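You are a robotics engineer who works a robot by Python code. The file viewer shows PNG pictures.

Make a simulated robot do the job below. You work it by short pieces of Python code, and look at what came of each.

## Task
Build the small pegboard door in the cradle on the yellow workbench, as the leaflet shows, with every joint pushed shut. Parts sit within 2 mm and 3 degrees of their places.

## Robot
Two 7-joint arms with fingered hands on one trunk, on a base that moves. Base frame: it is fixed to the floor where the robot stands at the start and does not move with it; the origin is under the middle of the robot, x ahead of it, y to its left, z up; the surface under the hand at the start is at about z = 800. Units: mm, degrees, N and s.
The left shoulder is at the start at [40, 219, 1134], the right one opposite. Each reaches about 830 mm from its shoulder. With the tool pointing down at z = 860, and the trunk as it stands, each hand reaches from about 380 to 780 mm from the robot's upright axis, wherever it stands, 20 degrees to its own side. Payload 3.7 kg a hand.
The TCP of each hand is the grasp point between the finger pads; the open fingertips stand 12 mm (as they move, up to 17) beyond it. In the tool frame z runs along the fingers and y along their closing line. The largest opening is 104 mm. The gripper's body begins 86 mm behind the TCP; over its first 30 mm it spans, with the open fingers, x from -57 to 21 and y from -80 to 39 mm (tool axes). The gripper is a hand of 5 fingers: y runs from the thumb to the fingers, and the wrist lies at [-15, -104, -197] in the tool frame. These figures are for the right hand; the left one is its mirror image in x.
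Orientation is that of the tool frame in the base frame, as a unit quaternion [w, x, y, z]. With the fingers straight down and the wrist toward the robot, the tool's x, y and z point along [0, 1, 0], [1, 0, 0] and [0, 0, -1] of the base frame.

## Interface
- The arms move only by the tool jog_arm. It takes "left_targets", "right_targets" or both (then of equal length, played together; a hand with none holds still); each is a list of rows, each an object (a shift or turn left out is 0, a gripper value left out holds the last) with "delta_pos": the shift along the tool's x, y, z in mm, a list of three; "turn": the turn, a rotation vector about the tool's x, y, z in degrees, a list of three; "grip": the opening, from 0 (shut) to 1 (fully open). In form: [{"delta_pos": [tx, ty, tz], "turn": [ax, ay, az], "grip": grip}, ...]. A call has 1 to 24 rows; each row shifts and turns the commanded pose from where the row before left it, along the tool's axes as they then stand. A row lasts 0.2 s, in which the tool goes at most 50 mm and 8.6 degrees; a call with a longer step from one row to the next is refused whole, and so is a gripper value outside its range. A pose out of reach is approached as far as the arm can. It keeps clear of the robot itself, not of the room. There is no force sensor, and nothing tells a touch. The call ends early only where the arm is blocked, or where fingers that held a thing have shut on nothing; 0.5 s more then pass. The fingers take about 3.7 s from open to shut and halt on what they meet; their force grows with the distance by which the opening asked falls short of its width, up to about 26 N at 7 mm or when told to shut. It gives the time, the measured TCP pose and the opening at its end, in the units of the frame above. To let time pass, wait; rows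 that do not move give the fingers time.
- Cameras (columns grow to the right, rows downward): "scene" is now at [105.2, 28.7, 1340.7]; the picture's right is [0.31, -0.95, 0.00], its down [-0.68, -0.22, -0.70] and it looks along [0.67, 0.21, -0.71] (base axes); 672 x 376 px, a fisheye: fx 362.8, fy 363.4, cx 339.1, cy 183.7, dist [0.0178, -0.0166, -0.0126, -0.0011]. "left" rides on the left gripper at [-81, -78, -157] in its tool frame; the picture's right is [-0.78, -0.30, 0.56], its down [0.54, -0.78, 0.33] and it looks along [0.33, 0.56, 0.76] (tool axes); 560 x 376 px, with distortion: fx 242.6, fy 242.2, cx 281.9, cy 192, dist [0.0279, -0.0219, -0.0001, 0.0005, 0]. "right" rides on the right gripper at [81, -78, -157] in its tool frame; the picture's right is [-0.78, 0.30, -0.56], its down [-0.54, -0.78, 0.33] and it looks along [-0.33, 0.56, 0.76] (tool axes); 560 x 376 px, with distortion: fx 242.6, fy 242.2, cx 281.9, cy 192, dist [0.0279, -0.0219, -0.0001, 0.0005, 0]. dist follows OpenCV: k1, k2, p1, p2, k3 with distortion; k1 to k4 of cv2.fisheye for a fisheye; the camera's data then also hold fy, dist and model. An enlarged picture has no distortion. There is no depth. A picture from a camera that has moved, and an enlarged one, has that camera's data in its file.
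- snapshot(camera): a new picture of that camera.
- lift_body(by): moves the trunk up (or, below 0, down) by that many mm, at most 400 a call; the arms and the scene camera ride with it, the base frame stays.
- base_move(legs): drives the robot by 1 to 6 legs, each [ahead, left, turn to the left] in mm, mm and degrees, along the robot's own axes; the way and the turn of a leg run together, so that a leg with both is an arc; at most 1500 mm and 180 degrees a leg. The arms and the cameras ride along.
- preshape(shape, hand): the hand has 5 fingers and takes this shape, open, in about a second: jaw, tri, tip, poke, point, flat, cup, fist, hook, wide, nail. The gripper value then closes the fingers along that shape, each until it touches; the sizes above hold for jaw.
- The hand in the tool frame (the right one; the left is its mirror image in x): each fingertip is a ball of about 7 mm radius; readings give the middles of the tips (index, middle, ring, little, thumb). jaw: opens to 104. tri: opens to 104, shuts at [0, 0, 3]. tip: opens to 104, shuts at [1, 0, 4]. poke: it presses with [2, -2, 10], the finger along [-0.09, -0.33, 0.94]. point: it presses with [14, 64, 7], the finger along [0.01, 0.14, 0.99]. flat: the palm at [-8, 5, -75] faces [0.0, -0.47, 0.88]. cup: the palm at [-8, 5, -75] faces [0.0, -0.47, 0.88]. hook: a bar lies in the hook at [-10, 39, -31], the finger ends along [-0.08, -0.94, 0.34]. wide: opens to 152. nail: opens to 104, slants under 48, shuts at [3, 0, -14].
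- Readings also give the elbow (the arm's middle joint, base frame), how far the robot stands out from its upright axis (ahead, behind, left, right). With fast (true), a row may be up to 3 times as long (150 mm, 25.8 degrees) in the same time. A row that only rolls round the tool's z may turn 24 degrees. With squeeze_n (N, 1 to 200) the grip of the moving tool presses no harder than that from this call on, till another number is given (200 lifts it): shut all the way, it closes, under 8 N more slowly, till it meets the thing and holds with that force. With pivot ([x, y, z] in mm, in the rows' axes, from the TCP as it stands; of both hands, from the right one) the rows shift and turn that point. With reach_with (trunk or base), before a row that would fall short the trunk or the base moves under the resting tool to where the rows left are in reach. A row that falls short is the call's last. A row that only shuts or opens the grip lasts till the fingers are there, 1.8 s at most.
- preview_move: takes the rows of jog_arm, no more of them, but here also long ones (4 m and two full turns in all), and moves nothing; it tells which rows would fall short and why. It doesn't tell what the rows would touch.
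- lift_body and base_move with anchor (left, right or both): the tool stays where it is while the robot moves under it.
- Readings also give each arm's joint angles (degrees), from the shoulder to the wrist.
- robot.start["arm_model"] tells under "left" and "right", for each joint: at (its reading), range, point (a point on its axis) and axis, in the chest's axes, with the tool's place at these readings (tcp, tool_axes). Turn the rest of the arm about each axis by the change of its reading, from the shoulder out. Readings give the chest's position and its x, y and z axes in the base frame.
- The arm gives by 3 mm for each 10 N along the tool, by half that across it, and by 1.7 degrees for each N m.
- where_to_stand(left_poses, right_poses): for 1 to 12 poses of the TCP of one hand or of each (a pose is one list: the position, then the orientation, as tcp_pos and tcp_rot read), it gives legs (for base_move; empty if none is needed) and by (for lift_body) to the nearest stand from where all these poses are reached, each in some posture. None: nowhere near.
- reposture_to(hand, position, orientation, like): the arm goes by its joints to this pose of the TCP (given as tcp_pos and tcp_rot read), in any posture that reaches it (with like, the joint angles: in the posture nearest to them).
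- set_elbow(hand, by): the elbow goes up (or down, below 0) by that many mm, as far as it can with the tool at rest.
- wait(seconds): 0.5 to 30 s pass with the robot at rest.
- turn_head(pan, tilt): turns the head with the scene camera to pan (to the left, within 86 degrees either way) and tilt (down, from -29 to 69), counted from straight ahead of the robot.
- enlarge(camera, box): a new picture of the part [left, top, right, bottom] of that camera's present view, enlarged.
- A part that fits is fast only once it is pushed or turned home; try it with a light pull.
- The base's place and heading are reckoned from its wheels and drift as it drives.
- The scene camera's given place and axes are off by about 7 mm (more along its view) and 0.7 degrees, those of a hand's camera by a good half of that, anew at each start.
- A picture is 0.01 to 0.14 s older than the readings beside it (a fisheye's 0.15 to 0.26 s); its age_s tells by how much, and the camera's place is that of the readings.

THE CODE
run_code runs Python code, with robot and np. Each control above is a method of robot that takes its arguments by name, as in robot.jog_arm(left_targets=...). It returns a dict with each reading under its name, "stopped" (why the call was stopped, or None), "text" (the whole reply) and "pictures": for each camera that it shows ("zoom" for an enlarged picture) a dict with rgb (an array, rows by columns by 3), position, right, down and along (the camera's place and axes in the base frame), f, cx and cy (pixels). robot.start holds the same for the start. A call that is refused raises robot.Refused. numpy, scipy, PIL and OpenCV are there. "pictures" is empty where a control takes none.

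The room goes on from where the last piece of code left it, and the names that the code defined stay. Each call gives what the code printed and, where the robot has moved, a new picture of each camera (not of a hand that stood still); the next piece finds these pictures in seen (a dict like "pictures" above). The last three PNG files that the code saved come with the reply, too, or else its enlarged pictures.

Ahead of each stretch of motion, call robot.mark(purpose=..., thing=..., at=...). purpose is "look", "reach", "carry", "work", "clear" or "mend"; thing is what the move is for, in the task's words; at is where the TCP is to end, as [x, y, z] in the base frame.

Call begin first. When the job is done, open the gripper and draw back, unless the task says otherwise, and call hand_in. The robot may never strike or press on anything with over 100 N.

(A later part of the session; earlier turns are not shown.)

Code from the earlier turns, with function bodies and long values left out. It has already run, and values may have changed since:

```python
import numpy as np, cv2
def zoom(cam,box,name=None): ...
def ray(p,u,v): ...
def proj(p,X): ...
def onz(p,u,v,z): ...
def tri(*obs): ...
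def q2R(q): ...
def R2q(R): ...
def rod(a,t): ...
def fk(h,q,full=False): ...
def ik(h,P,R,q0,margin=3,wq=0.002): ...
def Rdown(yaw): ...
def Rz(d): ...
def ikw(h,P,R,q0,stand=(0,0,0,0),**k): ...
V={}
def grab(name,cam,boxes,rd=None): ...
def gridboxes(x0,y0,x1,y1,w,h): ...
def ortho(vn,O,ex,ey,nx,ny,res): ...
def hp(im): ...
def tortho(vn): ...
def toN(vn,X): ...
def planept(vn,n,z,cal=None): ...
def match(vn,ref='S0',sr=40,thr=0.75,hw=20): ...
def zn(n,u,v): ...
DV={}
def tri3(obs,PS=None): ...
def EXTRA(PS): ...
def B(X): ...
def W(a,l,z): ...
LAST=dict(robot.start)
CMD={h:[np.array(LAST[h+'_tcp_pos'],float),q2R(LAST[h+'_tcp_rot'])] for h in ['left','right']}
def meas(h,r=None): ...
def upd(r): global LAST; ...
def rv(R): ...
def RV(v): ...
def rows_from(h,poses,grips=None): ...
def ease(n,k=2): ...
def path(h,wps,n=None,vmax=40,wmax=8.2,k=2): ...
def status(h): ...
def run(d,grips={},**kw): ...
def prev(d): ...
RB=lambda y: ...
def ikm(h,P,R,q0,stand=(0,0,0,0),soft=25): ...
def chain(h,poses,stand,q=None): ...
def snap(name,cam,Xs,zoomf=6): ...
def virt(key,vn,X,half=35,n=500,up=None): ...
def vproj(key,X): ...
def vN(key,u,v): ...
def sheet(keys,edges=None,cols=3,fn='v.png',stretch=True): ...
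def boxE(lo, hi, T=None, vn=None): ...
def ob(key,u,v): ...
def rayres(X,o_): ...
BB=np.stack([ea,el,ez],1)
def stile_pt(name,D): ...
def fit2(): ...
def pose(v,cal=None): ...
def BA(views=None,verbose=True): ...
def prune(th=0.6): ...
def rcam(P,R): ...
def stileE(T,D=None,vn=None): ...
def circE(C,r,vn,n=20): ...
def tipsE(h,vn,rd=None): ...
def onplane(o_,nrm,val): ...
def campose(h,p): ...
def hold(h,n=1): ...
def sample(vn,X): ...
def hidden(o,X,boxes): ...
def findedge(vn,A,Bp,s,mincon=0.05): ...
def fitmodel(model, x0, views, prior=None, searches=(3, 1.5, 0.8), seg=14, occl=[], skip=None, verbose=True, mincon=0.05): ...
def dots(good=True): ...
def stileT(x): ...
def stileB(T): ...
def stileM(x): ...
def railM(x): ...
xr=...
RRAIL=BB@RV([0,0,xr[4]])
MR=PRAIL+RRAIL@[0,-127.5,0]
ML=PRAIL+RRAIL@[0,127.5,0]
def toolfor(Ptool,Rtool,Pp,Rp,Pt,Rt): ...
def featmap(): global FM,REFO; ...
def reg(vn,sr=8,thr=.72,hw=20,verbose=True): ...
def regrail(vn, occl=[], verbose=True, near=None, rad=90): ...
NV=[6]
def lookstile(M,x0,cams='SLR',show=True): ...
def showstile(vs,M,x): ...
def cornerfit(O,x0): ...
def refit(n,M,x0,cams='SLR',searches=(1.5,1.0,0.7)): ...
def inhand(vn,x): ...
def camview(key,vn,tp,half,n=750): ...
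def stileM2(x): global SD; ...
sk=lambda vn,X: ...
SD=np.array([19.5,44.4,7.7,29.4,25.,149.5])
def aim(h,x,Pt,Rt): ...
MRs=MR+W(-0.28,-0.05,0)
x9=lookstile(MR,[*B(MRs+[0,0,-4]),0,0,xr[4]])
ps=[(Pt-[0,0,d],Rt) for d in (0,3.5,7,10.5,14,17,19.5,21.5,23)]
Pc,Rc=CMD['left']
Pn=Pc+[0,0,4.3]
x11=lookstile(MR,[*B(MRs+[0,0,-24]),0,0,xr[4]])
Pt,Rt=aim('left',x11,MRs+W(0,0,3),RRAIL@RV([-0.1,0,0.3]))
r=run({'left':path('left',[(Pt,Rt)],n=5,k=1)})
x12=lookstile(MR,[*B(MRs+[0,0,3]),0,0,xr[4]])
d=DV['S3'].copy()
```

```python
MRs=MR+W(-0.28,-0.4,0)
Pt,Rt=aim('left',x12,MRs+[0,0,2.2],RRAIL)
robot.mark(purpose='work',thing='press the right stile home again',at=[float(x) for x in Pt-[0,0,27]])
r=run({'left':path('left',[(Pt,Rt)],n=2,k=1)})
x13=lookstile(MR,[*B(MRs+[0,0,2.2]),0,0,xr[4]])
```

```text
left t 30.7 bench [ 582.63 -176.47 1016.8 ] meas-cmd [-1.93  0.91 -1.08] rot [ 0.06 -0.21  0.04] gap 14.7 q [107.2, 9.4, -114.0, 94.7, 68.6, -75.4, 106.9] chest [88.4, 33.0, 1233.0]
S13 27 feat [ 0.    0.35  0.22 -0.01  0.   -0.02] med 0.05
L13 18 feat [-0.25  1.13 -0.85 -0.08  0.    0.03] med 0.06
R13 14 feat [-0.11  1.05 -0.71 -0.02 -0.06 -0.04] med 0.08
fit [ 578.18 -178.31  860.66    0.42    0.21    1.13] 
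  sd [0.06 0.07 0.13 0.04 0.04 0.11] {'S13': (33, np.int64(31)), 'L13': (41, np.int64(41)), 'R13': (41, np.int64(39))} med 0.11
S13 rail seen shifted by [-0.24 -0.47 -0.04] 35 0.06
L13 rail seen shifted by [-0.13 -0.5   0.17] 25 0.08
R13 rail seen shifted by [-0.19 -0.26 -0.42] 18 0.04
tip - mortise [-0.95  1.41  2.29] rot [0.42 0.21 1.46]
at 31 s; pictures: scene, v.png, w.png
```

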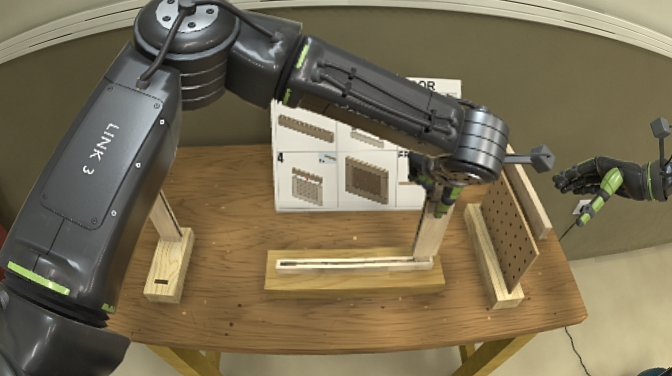

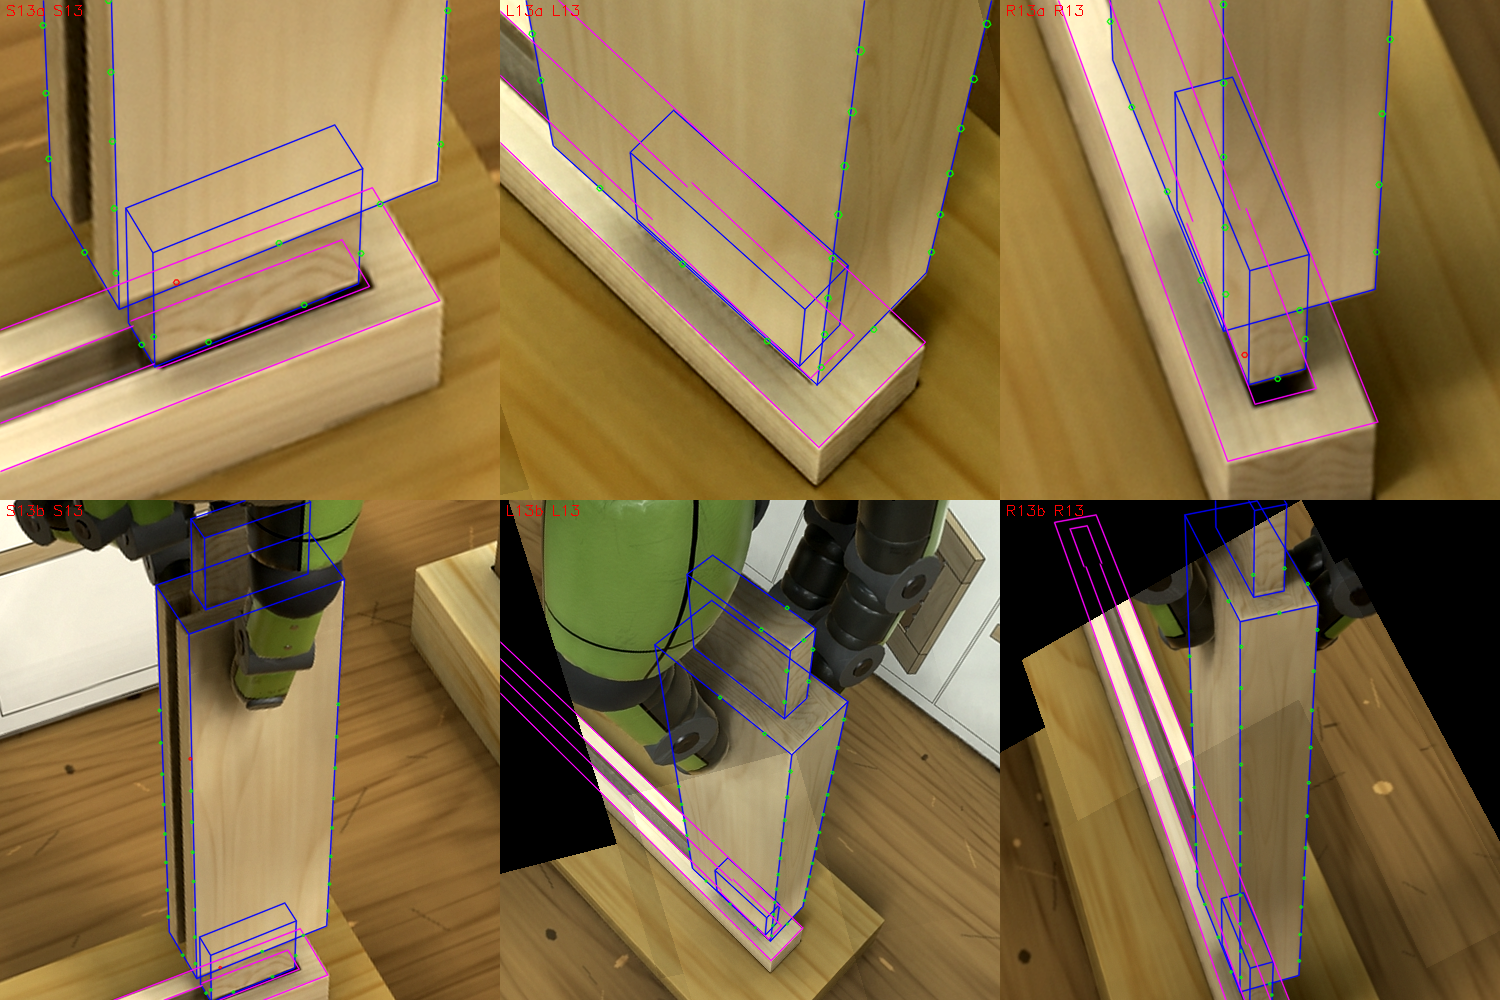

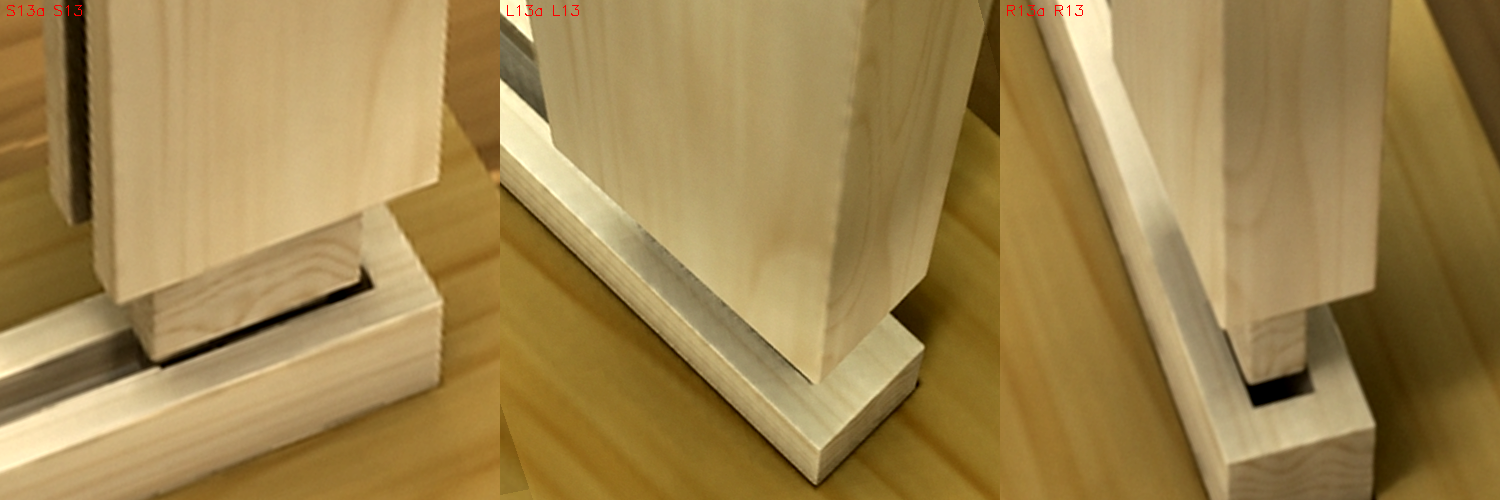

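```python
def nudge(h,d,rot=(0,0,0),piv=None):
    Pc,Rc=CMD[h];D=RV(BB@np.array(rot,float));piv=Pc if piv is None else piv
    return piv+D@(Pc-piv)+W(*d),D@Rc
r=run({'left':path('left',[nudge('left',(0.7,-1.7,-0.6),(0,0,-0.9),W(*x13[:3]))],n=2,k=1)})
x14=lookstile(MR,[*B(MRs+[0,0,1.7]),0.4,0.2,0.3])
```

```text
left t 31.2 bench [ 583.51 -179.88 1016.8 ] meas-cmd [-1.77 -0.7  -0.48] rot [ 0.21 -0.25 -0.05] gap 14.7 q [107.1, 9.3, -113.9, 94.3, 68.6, -75.0, 105.9] chest [88.5, 33.0, 1233.0]
S14 27 feat [-0.29  0.47 -0.3   0.01  0.02 -0.03] med 0.06
L14 17 feat [ 0.69  0.81 -0.24 -0.05  0.06  0.02] med 0.08
R14 14 feat [-0.12  0.98 -0.85 -0.03 -0.06 -0.03] med 0.07
fit [ 578.93 -179.68  860.17    0.47    0.29    0.47] 
  sd [0.07 0.08 0.14 0.04 0.04 0.11] {'S14': (32, np.int64(28)), 'L14': (42, np.int64(41)), 'R14': (43, np.int64(40))} med 0.15
S14 rail seen shifted by [-0.34 -0.51 -0.06] 37 0.07
L14 rail seen shifted by [-0.26 -0.45  0.24] 25 0.13
R14 rail seen shifted by [-0.11 -0.19 -0.68] 18 0.04
tip - mortise [-0.19  0.04  1.79] rot [0.47 0.29 0.8 ]
at 31 s; pictures: scene, v.png, w.png
```

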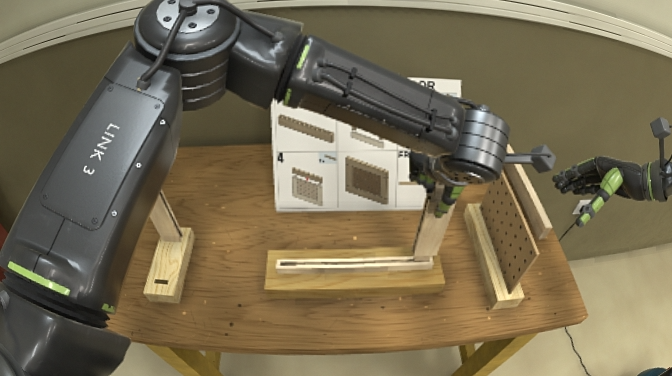

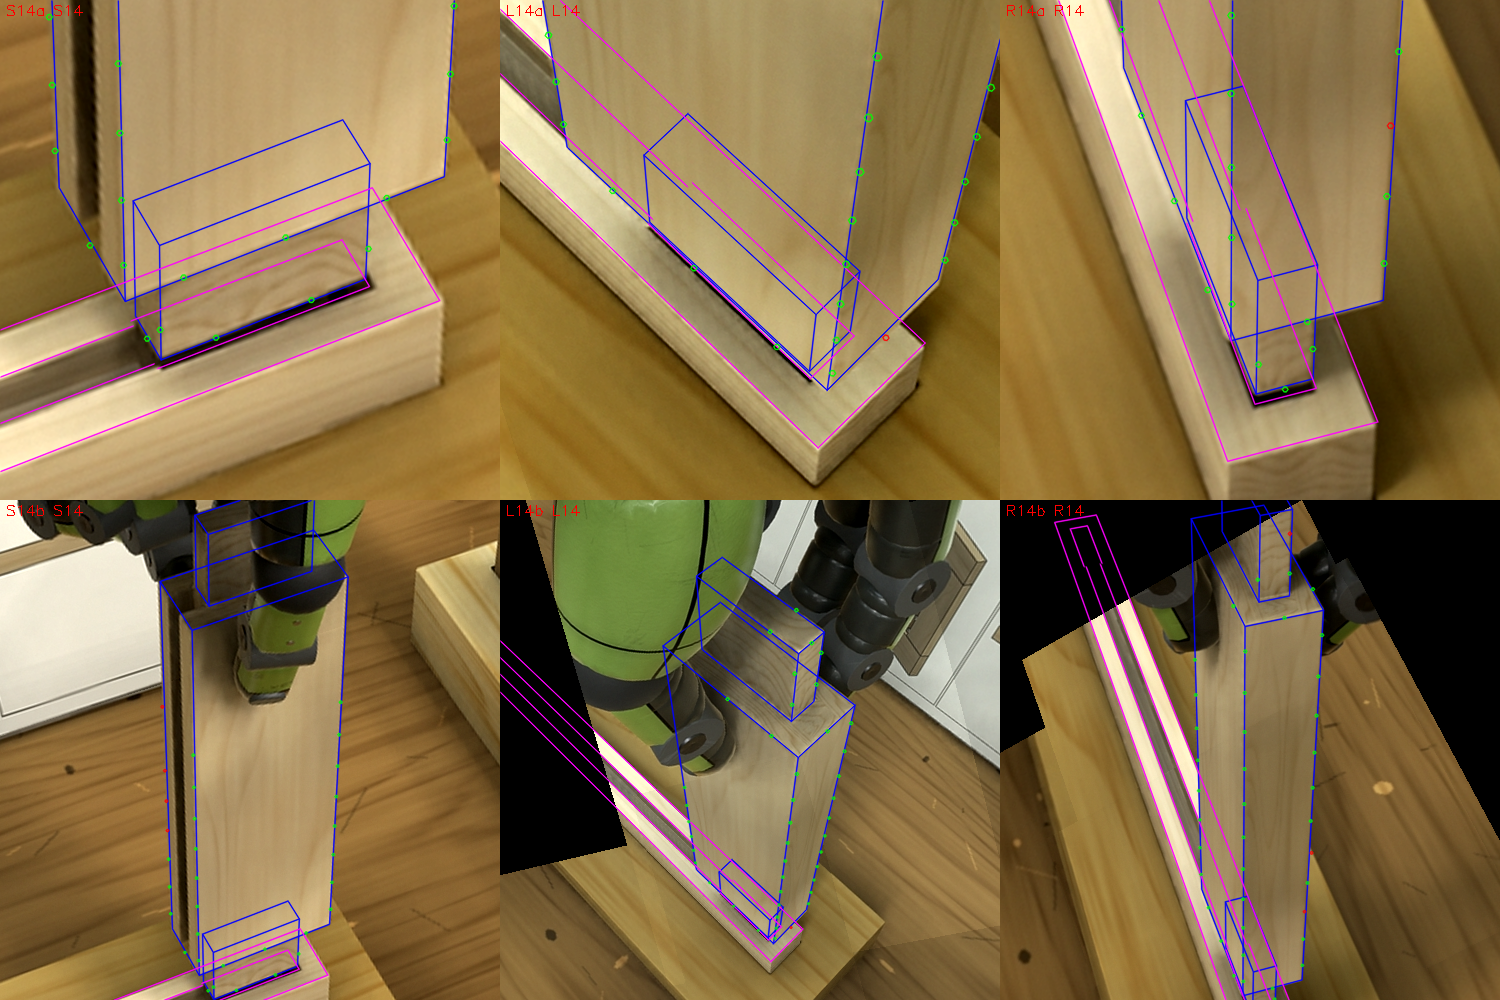

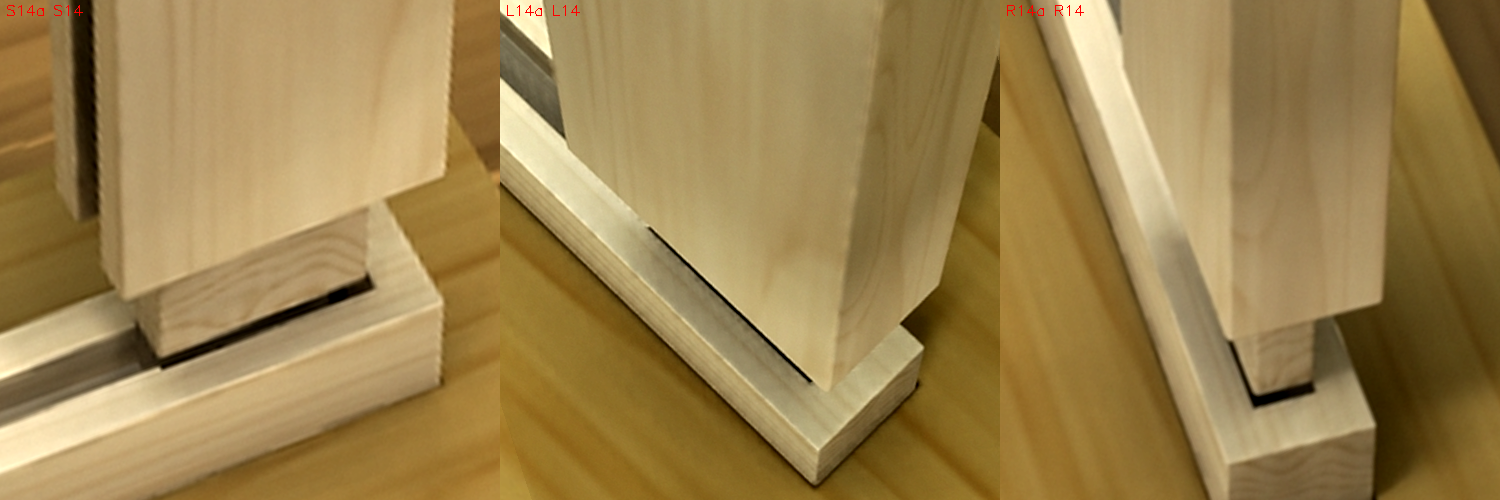

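```python
Pt,Rt=nudge('left',(-0.1,-0.4,-0.7))
r=run({'left':[(Pt-[0,0,d],Rt) for d in (0,1,2.3,4.3,7)]})
x15=lookstile(MR,[*B(MRs+[0,0,-5]),0.4,0.3,0.4])
dep=x15[2]-MR[2]
if dep<-3:
    rem=25+dep
    ps=[nudge('left',(-0.6*min(1,d/10),1.0*min(1,d/10),-d)) for d in list(np.linspace(0,rem,6)[1:])+[rem+3,rem+6,rem+9,rem+12,rem+14,rem+16,rem+16]]
    Pn=ps[4][0].copy()
    r=run({'left':ps});print(r['left_fingertips'])
    x16=lookstile(MR,[*B(MRs+[0,0,-25]),0,0,0.3])
```

```text
left t 33.1 bench [ 585.05 -179.17 1010.7 ] meas-cmd [-0.13  0.41  1.12] rot [ 0.21 -0.25  0.04] gap 14.4 q [106.3, 9.1, -114.3, 94.3, 67.7, -74.7, 106.5] chest [88.5, 33.1, 1233.0]
S15 27 feat [-0.09  0.48 -0.01  0.    0.01 -0.01] med 0.05
L15 16 feat [-0.8   0.7  -1.45 -0.04 -0.03  0.03] med 0.12
R15 14 feat [-0.18  1.12 -0.61 -0.02 -0.07 -0.05] med 0.08
fit [ 578.62 -180.3   852.61    0.26    0.16    0.07] 
  sd [0.07 0.08 0.13 0.05 0.04 0.1 ] {'S15': (28, np.int64(25)), 'L15': (42, np.int64(39)), 'R15': (44, np.int64(42))} med 0.08
S15 rail seen shifted by [-0.19  0.   -0.14] 35 0.07
L15 rail seen shifted by [-0.17 -0.36  0.18] 24 0.08
R15 rail seen shifted by [-0.19 -0.25 -0.51] 16 0.03
tip - mortise [-0.5  -0.59 -5.76] rot [0.26 0.16 0.4 ]
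left t 36.0 bench [ 583.72 -179.    978.9 ] meas-cmd [-0.85 -0.43  4.55] rot [-0.05 -0.28 -0.05] gap 14.6 q [103.5, 8.2, -116.9, 93.5, 64.7, -72.3, 109.0] chest [88.3, 33.7, 1233.6]
[[-7.5, 11.9, 2.8], [7.2, 10.5, 4.2], [25.1, -4.0, -66.0], [36.5, -5.6, -70.6], [-2.3, -17.3, 2.2]]
S16 27 feat [ 0.    0.34  0.21 -0.01  0.01 -0.04] med 0.09
L16 14 feat [-0.09  0.82 -0.35 -0.04  0.02  0.05] med 0.09
R16 13 feat [ 0.15  1.15  0.37 -0.04  0.06 -0.06] med 0.03
fit [ 578.87 -180.42  833.45    0.09    0.24    1.05] 
  sd [0.07 0.09 0.18 0.05 0.04 0.1 ] {'S16': (23, np.int64(23)), 'L16': (41, np.int64(39)), 'R16': (48, np.int64(44))} med 0.1
S16 rail seen shifted by [-0.16  0.   -0.13] 28 0.07
L16 rail seen shifted by [-0.16  0.    0.03] 18 0.05
R16 rail seen shifted by [-0.2   0.   -0.23] 11 0.03
tip - mortise [ -0.26  -0.71 -24.92] rot [0.09 0.24 1.37]
at 36 s; pictures: scene, left, v.png, w.png
```

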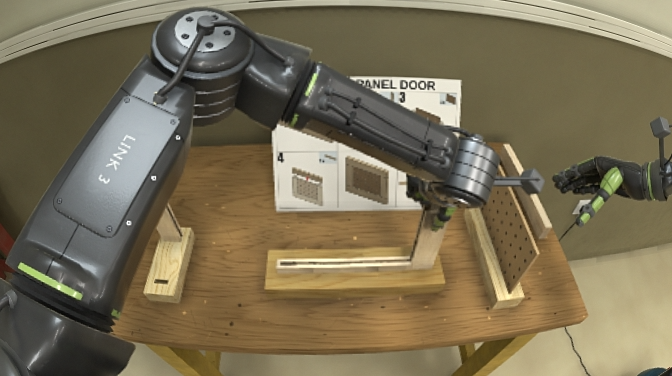

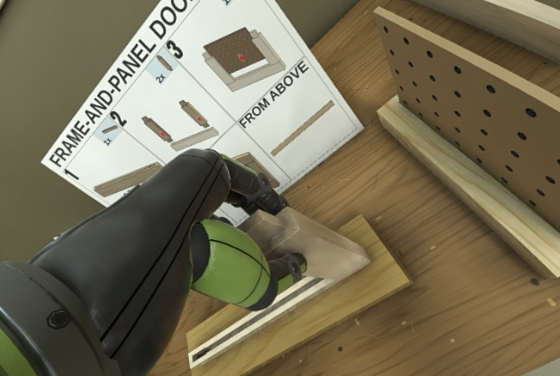

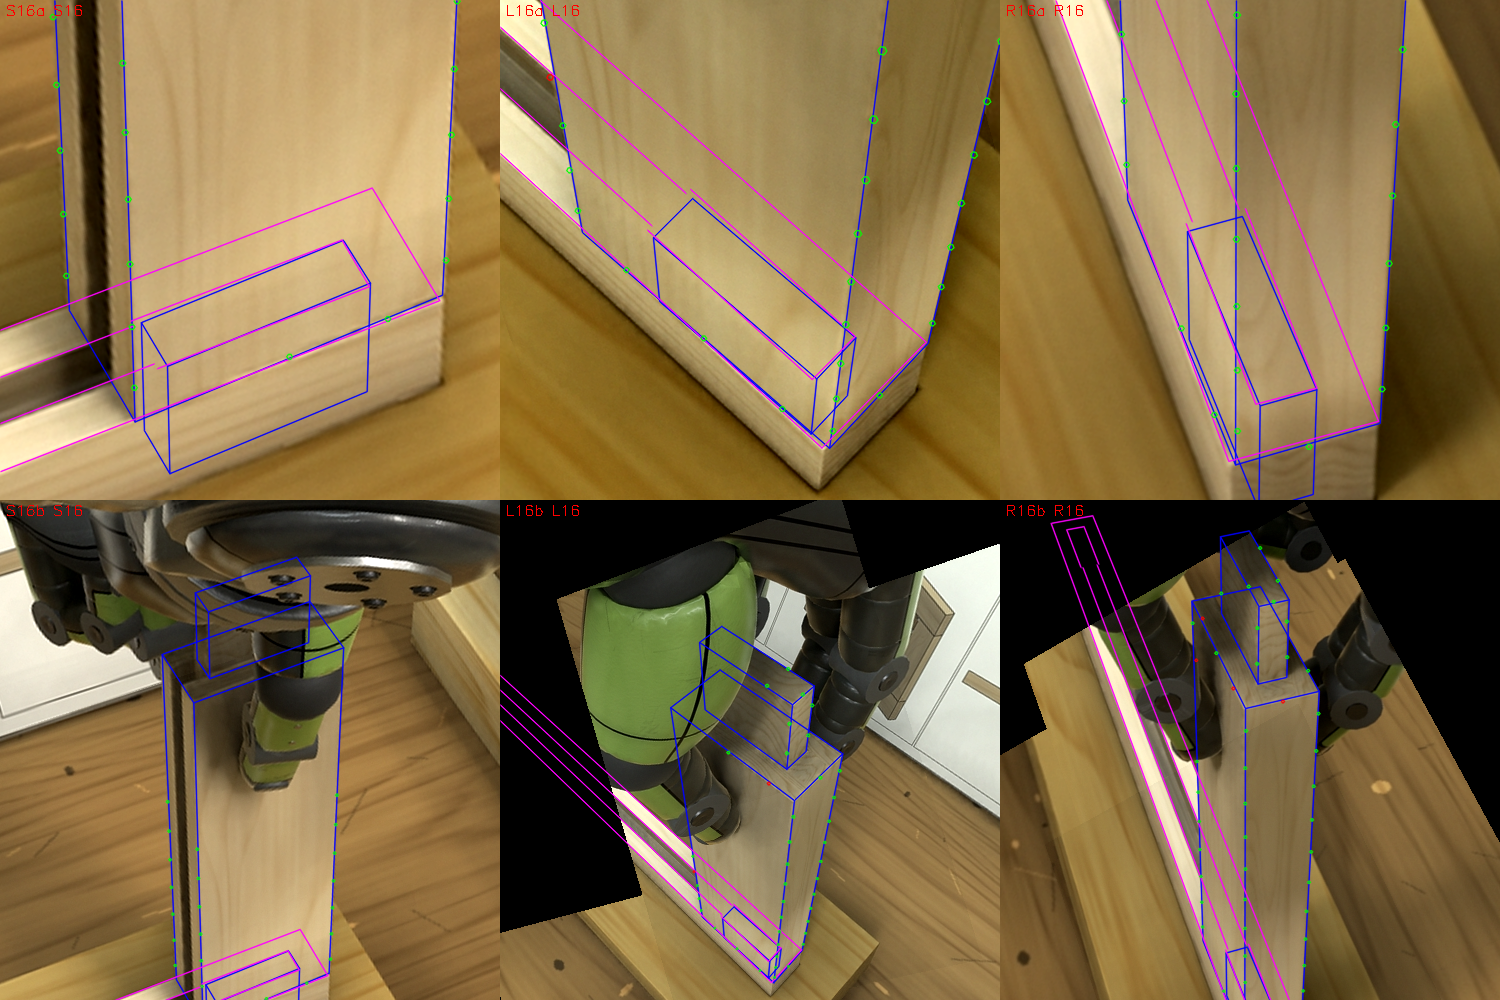

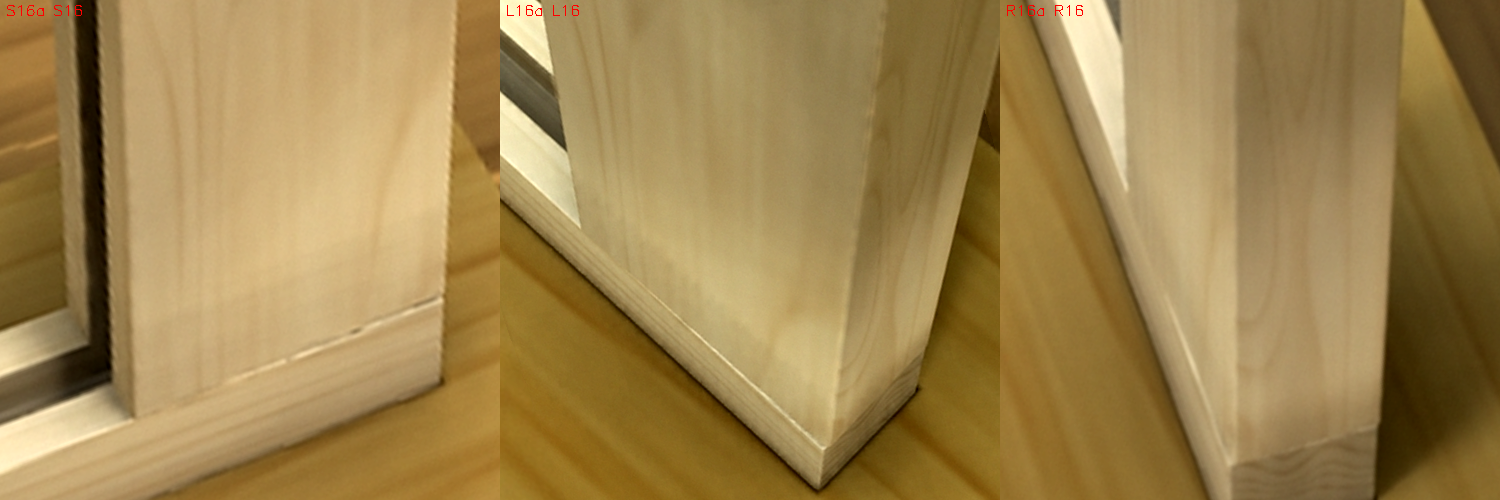

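```python
robot.mark(purpose='clear',thing='right stile',at=[float(x) for x in CMD['left'][0]+[0,0,90]])
p1=nudge('left',(-0.3,0,3))
r=run({'left':[p1,p1]},{'left':[0.3,0.32]});print(r['left_fingertips'])
S2P=W(657.8,337.6,984.9)
R2=RB(-0.2)
# the grip settles about 3 mm toward the thumb, so the TCP goes 2 mm beyond the stile's middle
tg=W(657.8+2.0,337.6+1.5,1045)
ps=path('left',[nudge('left',(0,0,40)),nudge('left',(0,2,92))],vmax=25,k=1)
n1=len(ps);keep=[CMD['left'][0].copy(),CMD['left'][1].copy()]
r=run({'left':ps},{'left':list(np.linspace(0.32,0.5,n1+1)[1:])})
robot.mark(purpose='reach',thing='far stile',at=[float(x) for x in tg])
ps=path('left',[(W(610,-60,1090),RB(-2)),(W(655,270,1075),R2),(tg,R2)],vmax=42,k=2)
r=prev({'left':ps})
if 'every row is in reach' in r['text']:
    r=run({'left':ps});print(r['left_fingertips'])
```

```text
left t 37.4 bench [ 581.92 -178.98  977.5 ] meas-cmd [-2.35 -0.4   0.15] rot [0.03 0.04 0.05] gap 34.8 q [103.4, 8.3, -117.0, 93.7, 64.7, -72.4, 109.2] chest [88.1, 32.4, 1232.4]
[[-7.8, 22.8, 3.6], [9.3, 24.0, 3.9], [23.4, -5.4, -57.1], [37.4, -8.6, -63.5], [-1.2, -25.0, 2.2]]
left t 38.8 bench [ 583.32 -176.93 1069.  ] meas-cmd [-0.96 -0.36 -0.35] rot [-0.01 -0.12  0.05] gap 50.8 q [112.3, 10.9, -110.6, 94.8, 74.1, -77.5, 101.8] chest [87.8, 32.6, 1232.6]
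every row is in reach
left fingertips at the last pose, as now bent (base frame): [[535.0, 550.0, 1041.0], [530.0, 566.0, 1041.0], [486.0, 567.0, 1100.0], [482.0, 577.0, 1107.0], [470.0, 535.0, 1042.0]]
left t 42.7 bench [ 660.41  338.01 1046.5 ] meas-cmd [ 0.61 -1.09  1.5 ] rot [-0.07  0.09 -0.1 ] gap 50.8 q [130.9, 98.4, -124.5, 110.2, 65.8, -66.9, 36.3] chest [86.2, 36.9, 1234.6]
[[-7.3, 32.9, 3.8], [9.3, 32.5, 3.7], [25.1, -6.7, -55.2], [35.8, -8.5, -62.1], [0.3, -34.5, 3.0]]
at 43 s; pictures: scene, left
```

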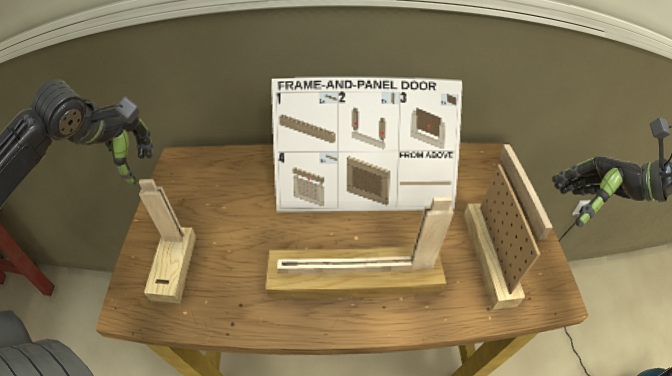

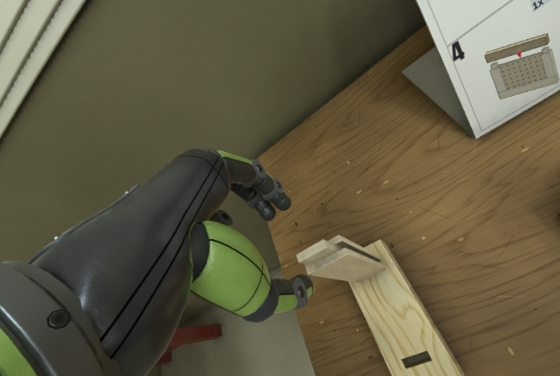

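```python
P,R=meas('left')
snap('L17','left',[S2P],3);grab('L17','left',gridboxes(330,120,560,376,180,120),dict(LAST));reg('L17')
snap('S17','scene',[S2P,S2P-[0,0,110],MR+[0,0,15],MR+[0,0,140],ML],6);snap('S17','scene',[ML+W(0,100,-55),MR-[0,0,55]],3);reg('S17')
snap('R17','right',[MR+[0,0,15],MR+[0,0,100],MR+[0,0,160],ML],6);snap('R17','right',[MR-[0,0,55]],3);reg('R17')
xs2=fitmodel(stileM,[657.8,337.6,810.3,0,0,-0.2],['S17','L17'],prior=[5,5,3,3,3,5],skip=lambda vn,X:X[2]<837,searches=(1.5,1,0.7))
xR=fitmodel(stileM,x16,['S17','R17'],prior=[5,5,3,3,3,5],occl=railM(xr)[1],searches=(3,2,1,0.7))
print('right stile top centre',B(stileT(xR)[0]))
print(R.T@(V['L17']['o']-P))
virt('a','L17',S2P+[0,0,20],50);virt('b','S17',MR+[0,0,85],80);virt('c','R17',MR+[0,0,85],80)
sheet('abc',[(lambda vn:stileE(stileT(xs2),SD,vn=vn)+stileE(stileT(xR),SD,vn=vn),(0,0,255))])
```

```text
L17 47 feat [-0.53  0.71 -0.26 -0.02 -0.01  0.03] med 0.1
S17 107 feat [ 0.21  0.64 -0.19  0.02 -0.01 -0.02] med 0.1
R17 29 feat [ 0.63  0.41  0.72  0.06  0.05 -0.01] med 0.05
fit [656.33 336.83 810.58  -0.15   0.13  -0.7 ] 
  sd [0.38 0.36 0.23 0.12 0.13 0.13] {'S17': (49, np.int64(48)), 'L17': (49, np.int64(47))} med 0.11
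fit [ 578.7  -180.51  833.45   -0.      0.01    0.89] 
  sd [0.08 0.1  0.1  0.04 0.03 0.1 ] {'S17': (54, np.int64(53)), 'R17': (54, np.int64(49))} med 0.12
right stile top centre [ 578.74 -180.5  1007.95]
[ -80.64  -78.4  -156.08]
at 43 s; pictures: v.png
```

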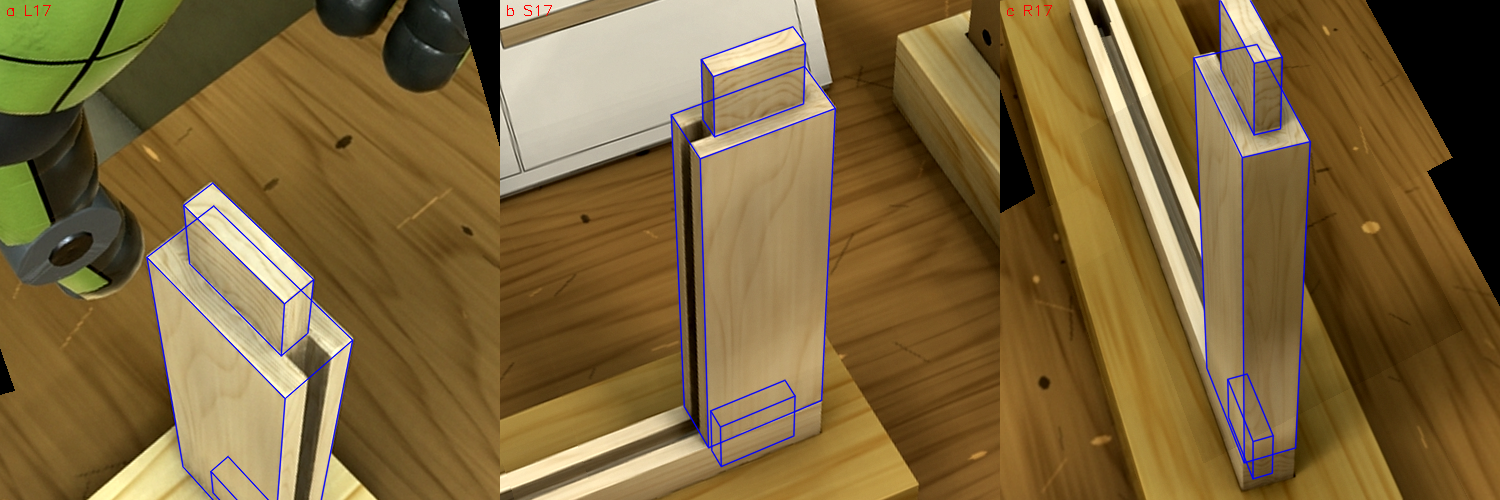

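```python
tg=nudge('left',(-0.9,0.3,-77.5))
robot.mark(purpose='reach',thing='far stile',at=[float(x) for x in tg[0]])
ps=path('left',[tg],vmax=18,k=1)
r=run({'left':ps+[tg]},{'left':list(np.linspace(0.5,0.36,len(ps)+1)[1:])+[0.36]});print(r['left_fingertips'])
r=run({'left':hold('left')},{'left':[0]});print(r['left_fingertips'])
robot.mark(purpose='carry',thing='stile to the left mortise',at=[float(x) for x in ML+[0,0,175]])
if 10<r['left_finger_gap']<22:
    r=run({'left':path('left',[nudge('left',(0,0,72))],vmax=13,k=1)});print(r['left_fingertips'])
    P,R=meas('left')
    snap('L18','left',[P,P-[0,0,130]],3);snap('S18','scene',[P,P-[0,0,130]])
    sk=lambda vn,X: (vn[0]=='S' and X[2]>P[2]-25) or (vn[0]=='L' and (R.T@(X-P))[0]>0 and (R.T@(X-P))[2]<50)
    x18=fitmodel(stileM,xs2+[0,0,72,0,0,0],['S18','L18'],prior=[5,5,3,3,3,5],skip=sk,searches=(5,4,3,1.5,0.8))
    virt('a','L18',P-[0,0,20],60,750);virt('b','S18',P-[0,0,70],95,750)
    sheet('ab',[(lambda vn:stileE(stileT(x18),SD,vn=vn),(0,0,255))])
```

```text
left t 44.3 bench [658.18 338.62 968.1 ] meas-cmd [-0.72 -0.78  0.6 ] rot [-0.13  0.19 -0.1 ] gap 38.2 q [115.2, 96.9, -125.5, 109.0, 58.7, -51.7, 43.9] chest [87.7, 36.1, 1233.7]
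[[-9.3, 26.2, 3.2], [9.1, 25.6, 4.7], [25.1, -6.7, -55.2], [35.8, -8.5, -62.1], [0.7, -26.2, 3.1]]
left t 46.0 bench [658.18 338.62 968.4 ] meas-cmd [-0.72 -0.78  0.9 ] rot [ 0.   0.  -0.1] gap 11.9 q [115.3, 96.9, -125.5, 109.0, 58.7, -51.8, 43.9] chest [87.7, 36.1, 1233.7]
[[-8.0, 12.1, 3.6], [4.7, 12.7, 3.5], [24.7, -6.7, -60.1], [35.6, -7.7, -64.8], [0.3, -15.7, 3.3]]
left t 47.9 bench [ 658.2   339.25 1038.4 ] meas-cmd [-0.7  -0.15 -1.1 ] rot [-0.13  0.19 -0.1 ] gap 11.7 q [118.6, 97.9, -114.6, 110.5, 66.2, -64.2, 37.4] chest [87.7, 36.2, 1233.7]
[[-7.7, 12.9, 3.5], [8.4, 12.3, 3.8], [24.9, -4.8, -66.0], [37.0, -5.1, -71.0], [0.3, -15.7, 3.3]]
fit [660.13 341.74 875.67   0.65  -0.6   11.01] 
  sd [0.21 0.2  0.35 0.07 0.08 0.25] {'S18': (31, np.int64(12)), 'L18': (38, np.int64(36))} med 0.3
at 48 s; pictures: scene, left, v.png
```

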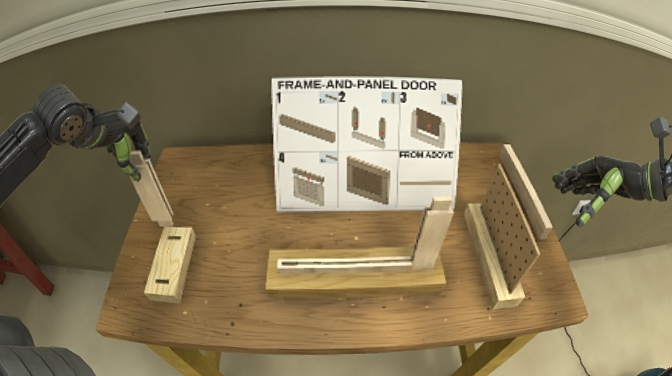

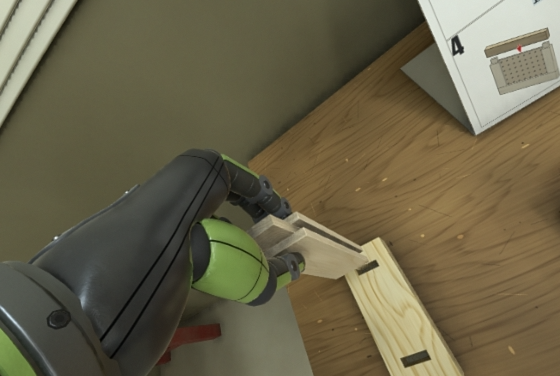

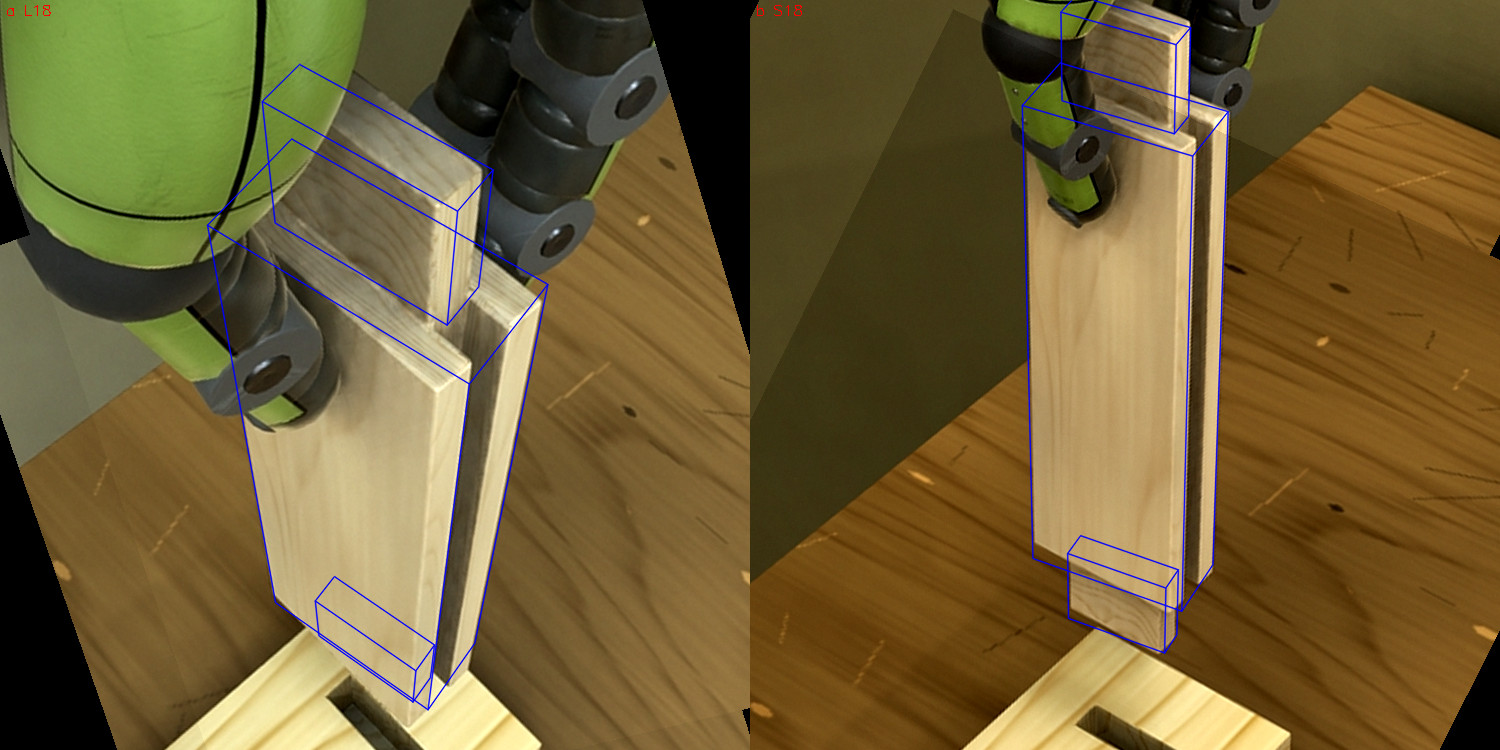

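```python
GS=[-1]
def stileM(x):
    T=stileT(x);bx=stileB(T);E=boxE(*bx[0])
    for b,zz in ((bx[1],0),(bx[2],-SD[5])):
        E+=[e for e in boxE(*b) if abs(((e-T[0])@T[1])[:,2]-zz).max()>1]
    for s in (-1,1): E.append(np.array([[s*3.5,GS[0]*SD[1]/2,0],[s*3.5,GS[0]*SD[1]/2,-SD[5]]])@T[1].T+T[0])
    return E,bx
O=[('top_nr',ob('a',441,205)),('top_fr',ob('a',481,171)),('sh_nr',ob('a',436,393)),('sh_fr',ob('a',543,302)),('bs_nr',ob('a',407,725)),('bs_fr',ob('a',470,666)),('bs_nl',ob('a',273,594)),('sh_nr',ob('b',1177,155)),('sh_fr',ob('b',1230,112)),('bs_nl',ob('b',1031,544)),('bs_nr',ob('b',1166,608)),('tip_nr',ob('b',1160,653)),('tip_nl',ob('b',1068,608))]
x18=cornerfit(O,xs2+[0,0,72,0,0,0])
x18=fitmodel(stileM,x18,['S18','L18'],prior=[5,5,3,3,3,5],skip=sk,searches=(1.2,0.8))
MLs=ML+W(0,-0.5,0)
Pt,Rt=aim('left',x18,MLs+[0,0,9],RRAIL);print(B(Pt),B(rv(Rt@RB(0).T)))
ps=path('left',[(W(625,240,1056),Rt),(Pt+W(2,15,28),Rt),(Pt,Rt)],vmax=26,k=2)
r=prev({'left':ps})
if 'every row is in reach' in r['text']:
    robot.mark(purpose='carry',thing='stile to the left mortise',at=[float(x) for x in Pt])
    r=run({'left':ps});print(r['left_fingertips'])
    x19=lookstile(ML,[*B(MLs+[0,0,9]),0,0,xr[4]]) if not NV.__setitem__(0,18) else None
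```

```text
corner fit [656.96 339.91 880.76   0.63  -0.29   1.81] 0.41
fit [655.13 337.93 883.19   0.27  -0.07   0.44] 
  sd [0.19 0.17 0.27 0.05 0.05 0.16] {'S18': (49, np.int64(40)), 'L18': (64, np.int64(60))} med 0.17
[ 584.57   76.95 1023.67] [-0.27  0.07 -0.97]
every row is in reach
left fingertips at the last pose, as now bent (base frame): [[536.0, 271.0, 1020.0], [530.0, 286.0, 1020.0], [508.0, 297.0, 1089.0], [504.0, 308.0, 1094.0], [506.0, 269.0, 1021.0]]
left t 51.7 bench [ 584.43   76.87 1024.8 ] meas-cmd [-0.14 -0.08  1.13] rot [-0.14 -0.08 -0.22] gap 10.7 q [109.8, 58.9, -115.4, 131.2, 54.3, -78.7, 97.1] chest [87.4, 34.9, 1233.2]
[[-9.0, 12.9, 3.8], [8.4, 12.3, 3.8], [25.3, -3.6, -65.8], [37.0, -5.1, -71.0], [0.3, -15.7, 3.3]]
S19 64 feat [ 0.13  0.23 -0.03 -0.01  0.01 -0.  ] med 0.05
L19 22 feat [-0.9   0.17  0.48 -0.03 -0.   -0.02] med 0.06
R19 36 feat [ 0.36  1.68 -0.45  0.02  0.06  0.  ] med 0.11
fit [580.39  75.25 867.07   0.03   0.01  -0.61] 
  sd [0.07 0.08 0.17 0.05 0.04 0.13] {'S19': (49, np.int64(46)), 'L19': (62, np.int64(51)), 'R19': (33, np.int64(23))} med 0.2
S19 rail seen shifted by [-0.15 -0.42 -0.03] 36 0.03
L19 rail seen shifted by [-0.4   0.03  0.01] 30 0.15
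R19 rail seen shifted by [-0.63  0.09  0.73] 38 0.04
tip - mortise [-0.2  -0.03  8.7 ] rot [ 0.03  0.01 -0.29]
at 52 s; pictures: scene, left, v.png, w.png
```

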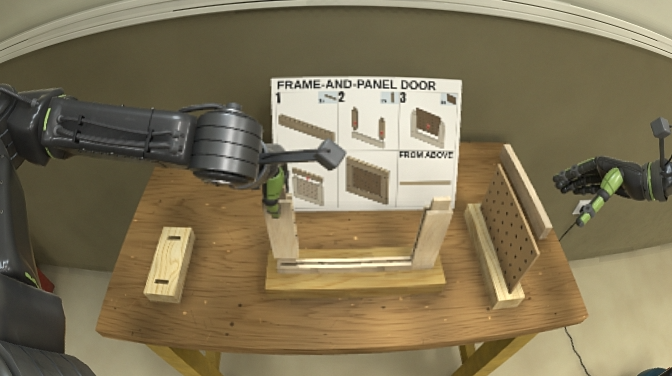

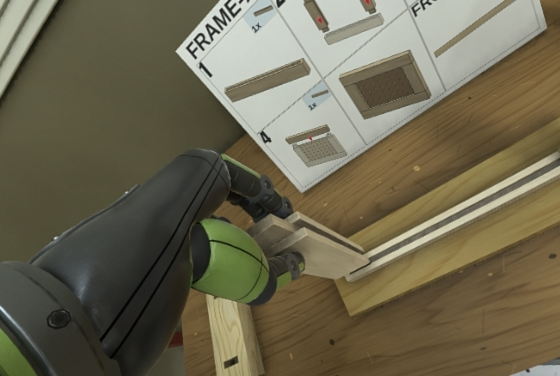

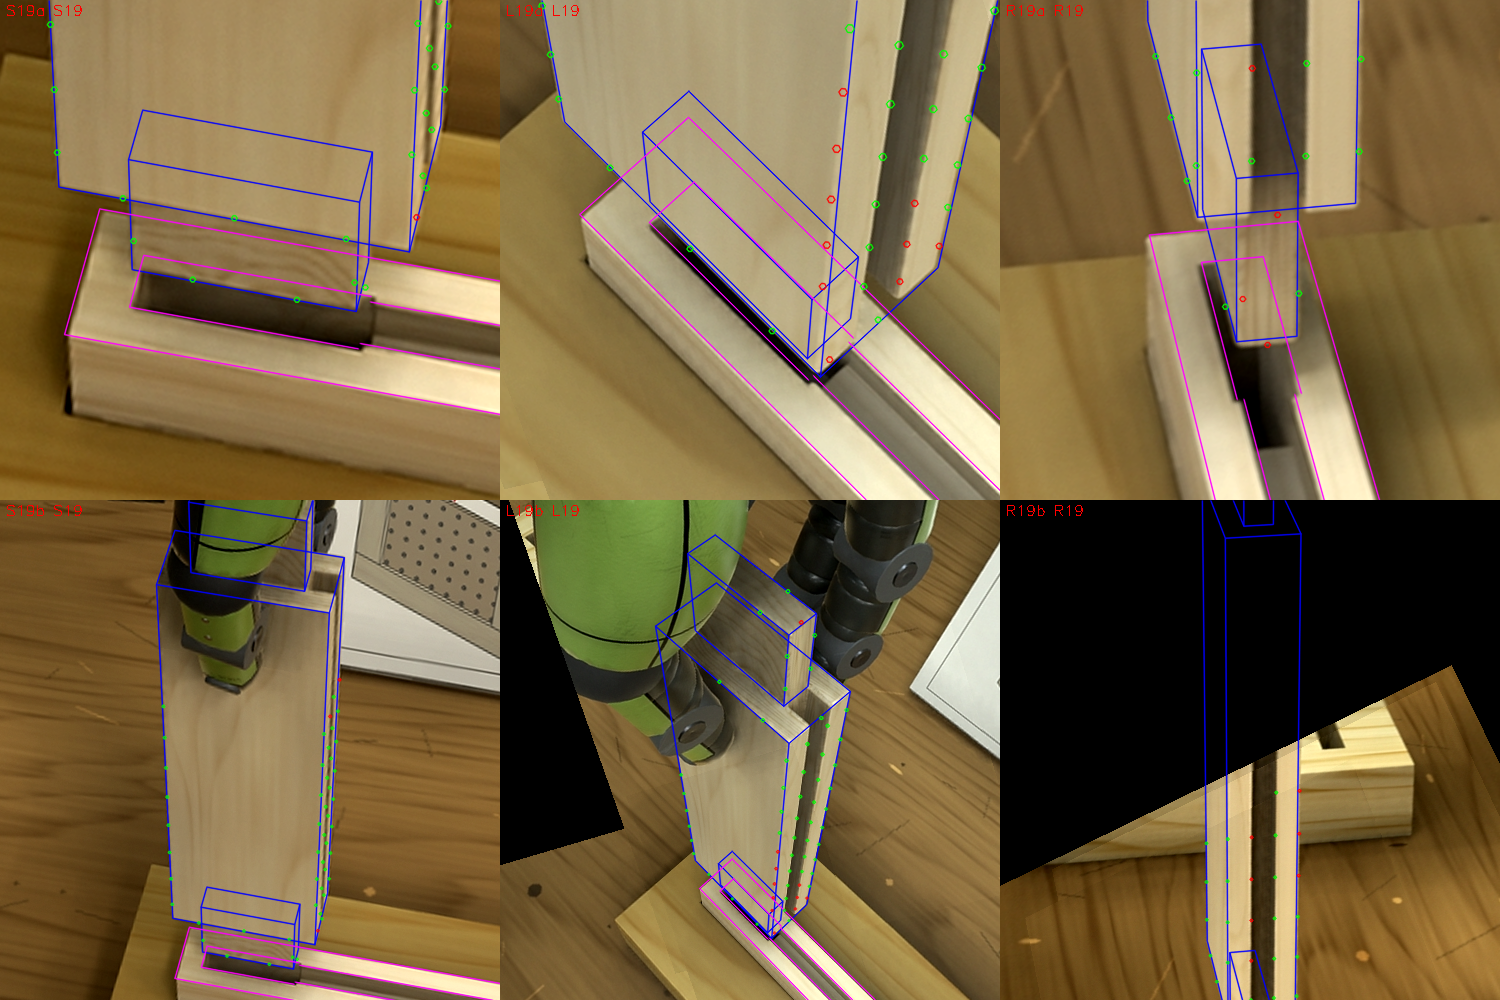

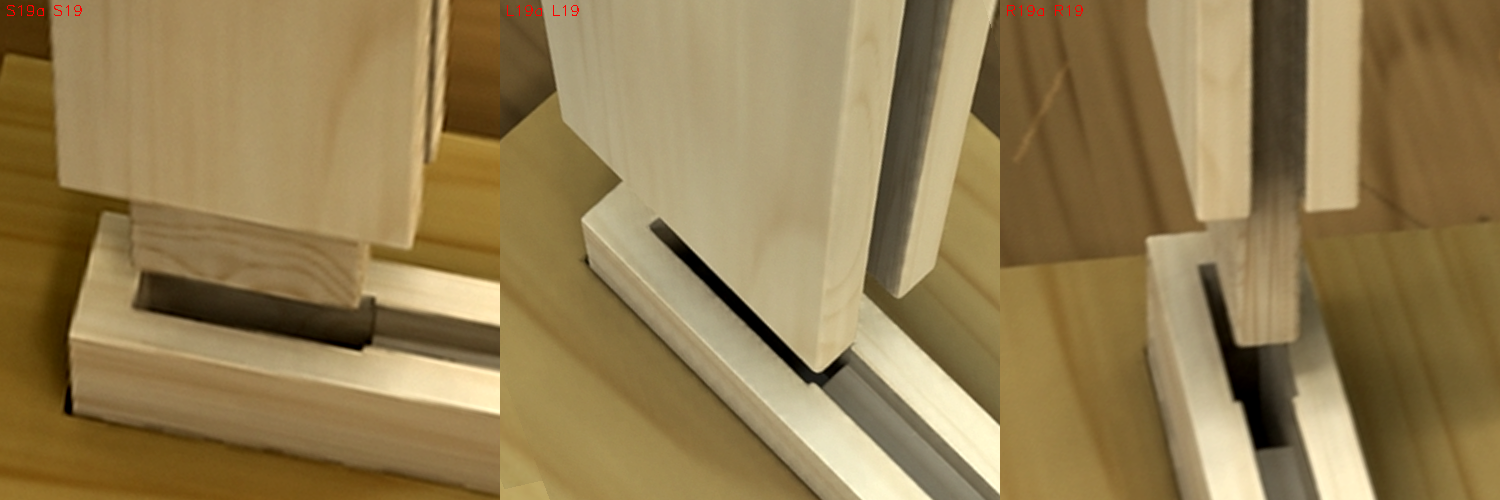

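```python
MLs=ML+W(-0.3,-0.45,0)
r=run({'left':path('left',[nudge('left',(-0.25,-0.3,-7))],n=3,k=1)})
x20=lookstile(ML,[*B(MLs+[0,0,1.7]),0,0,xr[4]])
```

```text
left t 52.6 bench [ 583.55   76.23 1015.8 ] meas-cmd [-0.76 -0.41 -0.87] rot [-0.14 -0.08 -0.22] gap 10.7 q [108.7, 58.7, -115.8, 131.0, 52.9, -78.3, 97.9] chest [87.5, 34.9, 1233.2]
S20 63 feat [-0.    0.16 -0.12 -0.02  0.01 -0.  ] med 0.05
L20 20 feat [-0.52  0.22 -0.18  0.07 -0.04  0.13] med 0.11
R20 36 feat [ 0.3   1.7  -0.37  0.02  0.05  0.  ] med 0.09
fit [580.49  75.11 858.62   0.14   0.31  -0.73] 
  sd [0.07 0.07 0.16 0.04 0.04 0.12] {'S20': (48, np.int64(45)), 'L20': (64, np.int64(63)), 'R20': (38, np.int64(37))} med 0.12
S20 rail seen shifted by [-0.13 -0.43 -0.04] 30 0.03
L20 rail seen shifted by [-0.28  0.01  0.16] 29 0.09
R20 rail seen shifted by [-0.67  0.11  0.82] 32 0.04
tip - mortise [-0.09 -0.17  0.25] rot [ 0.14  0.31 -0.4 ]
at 53 s; pictures: scene, left, v.png, w.png
```

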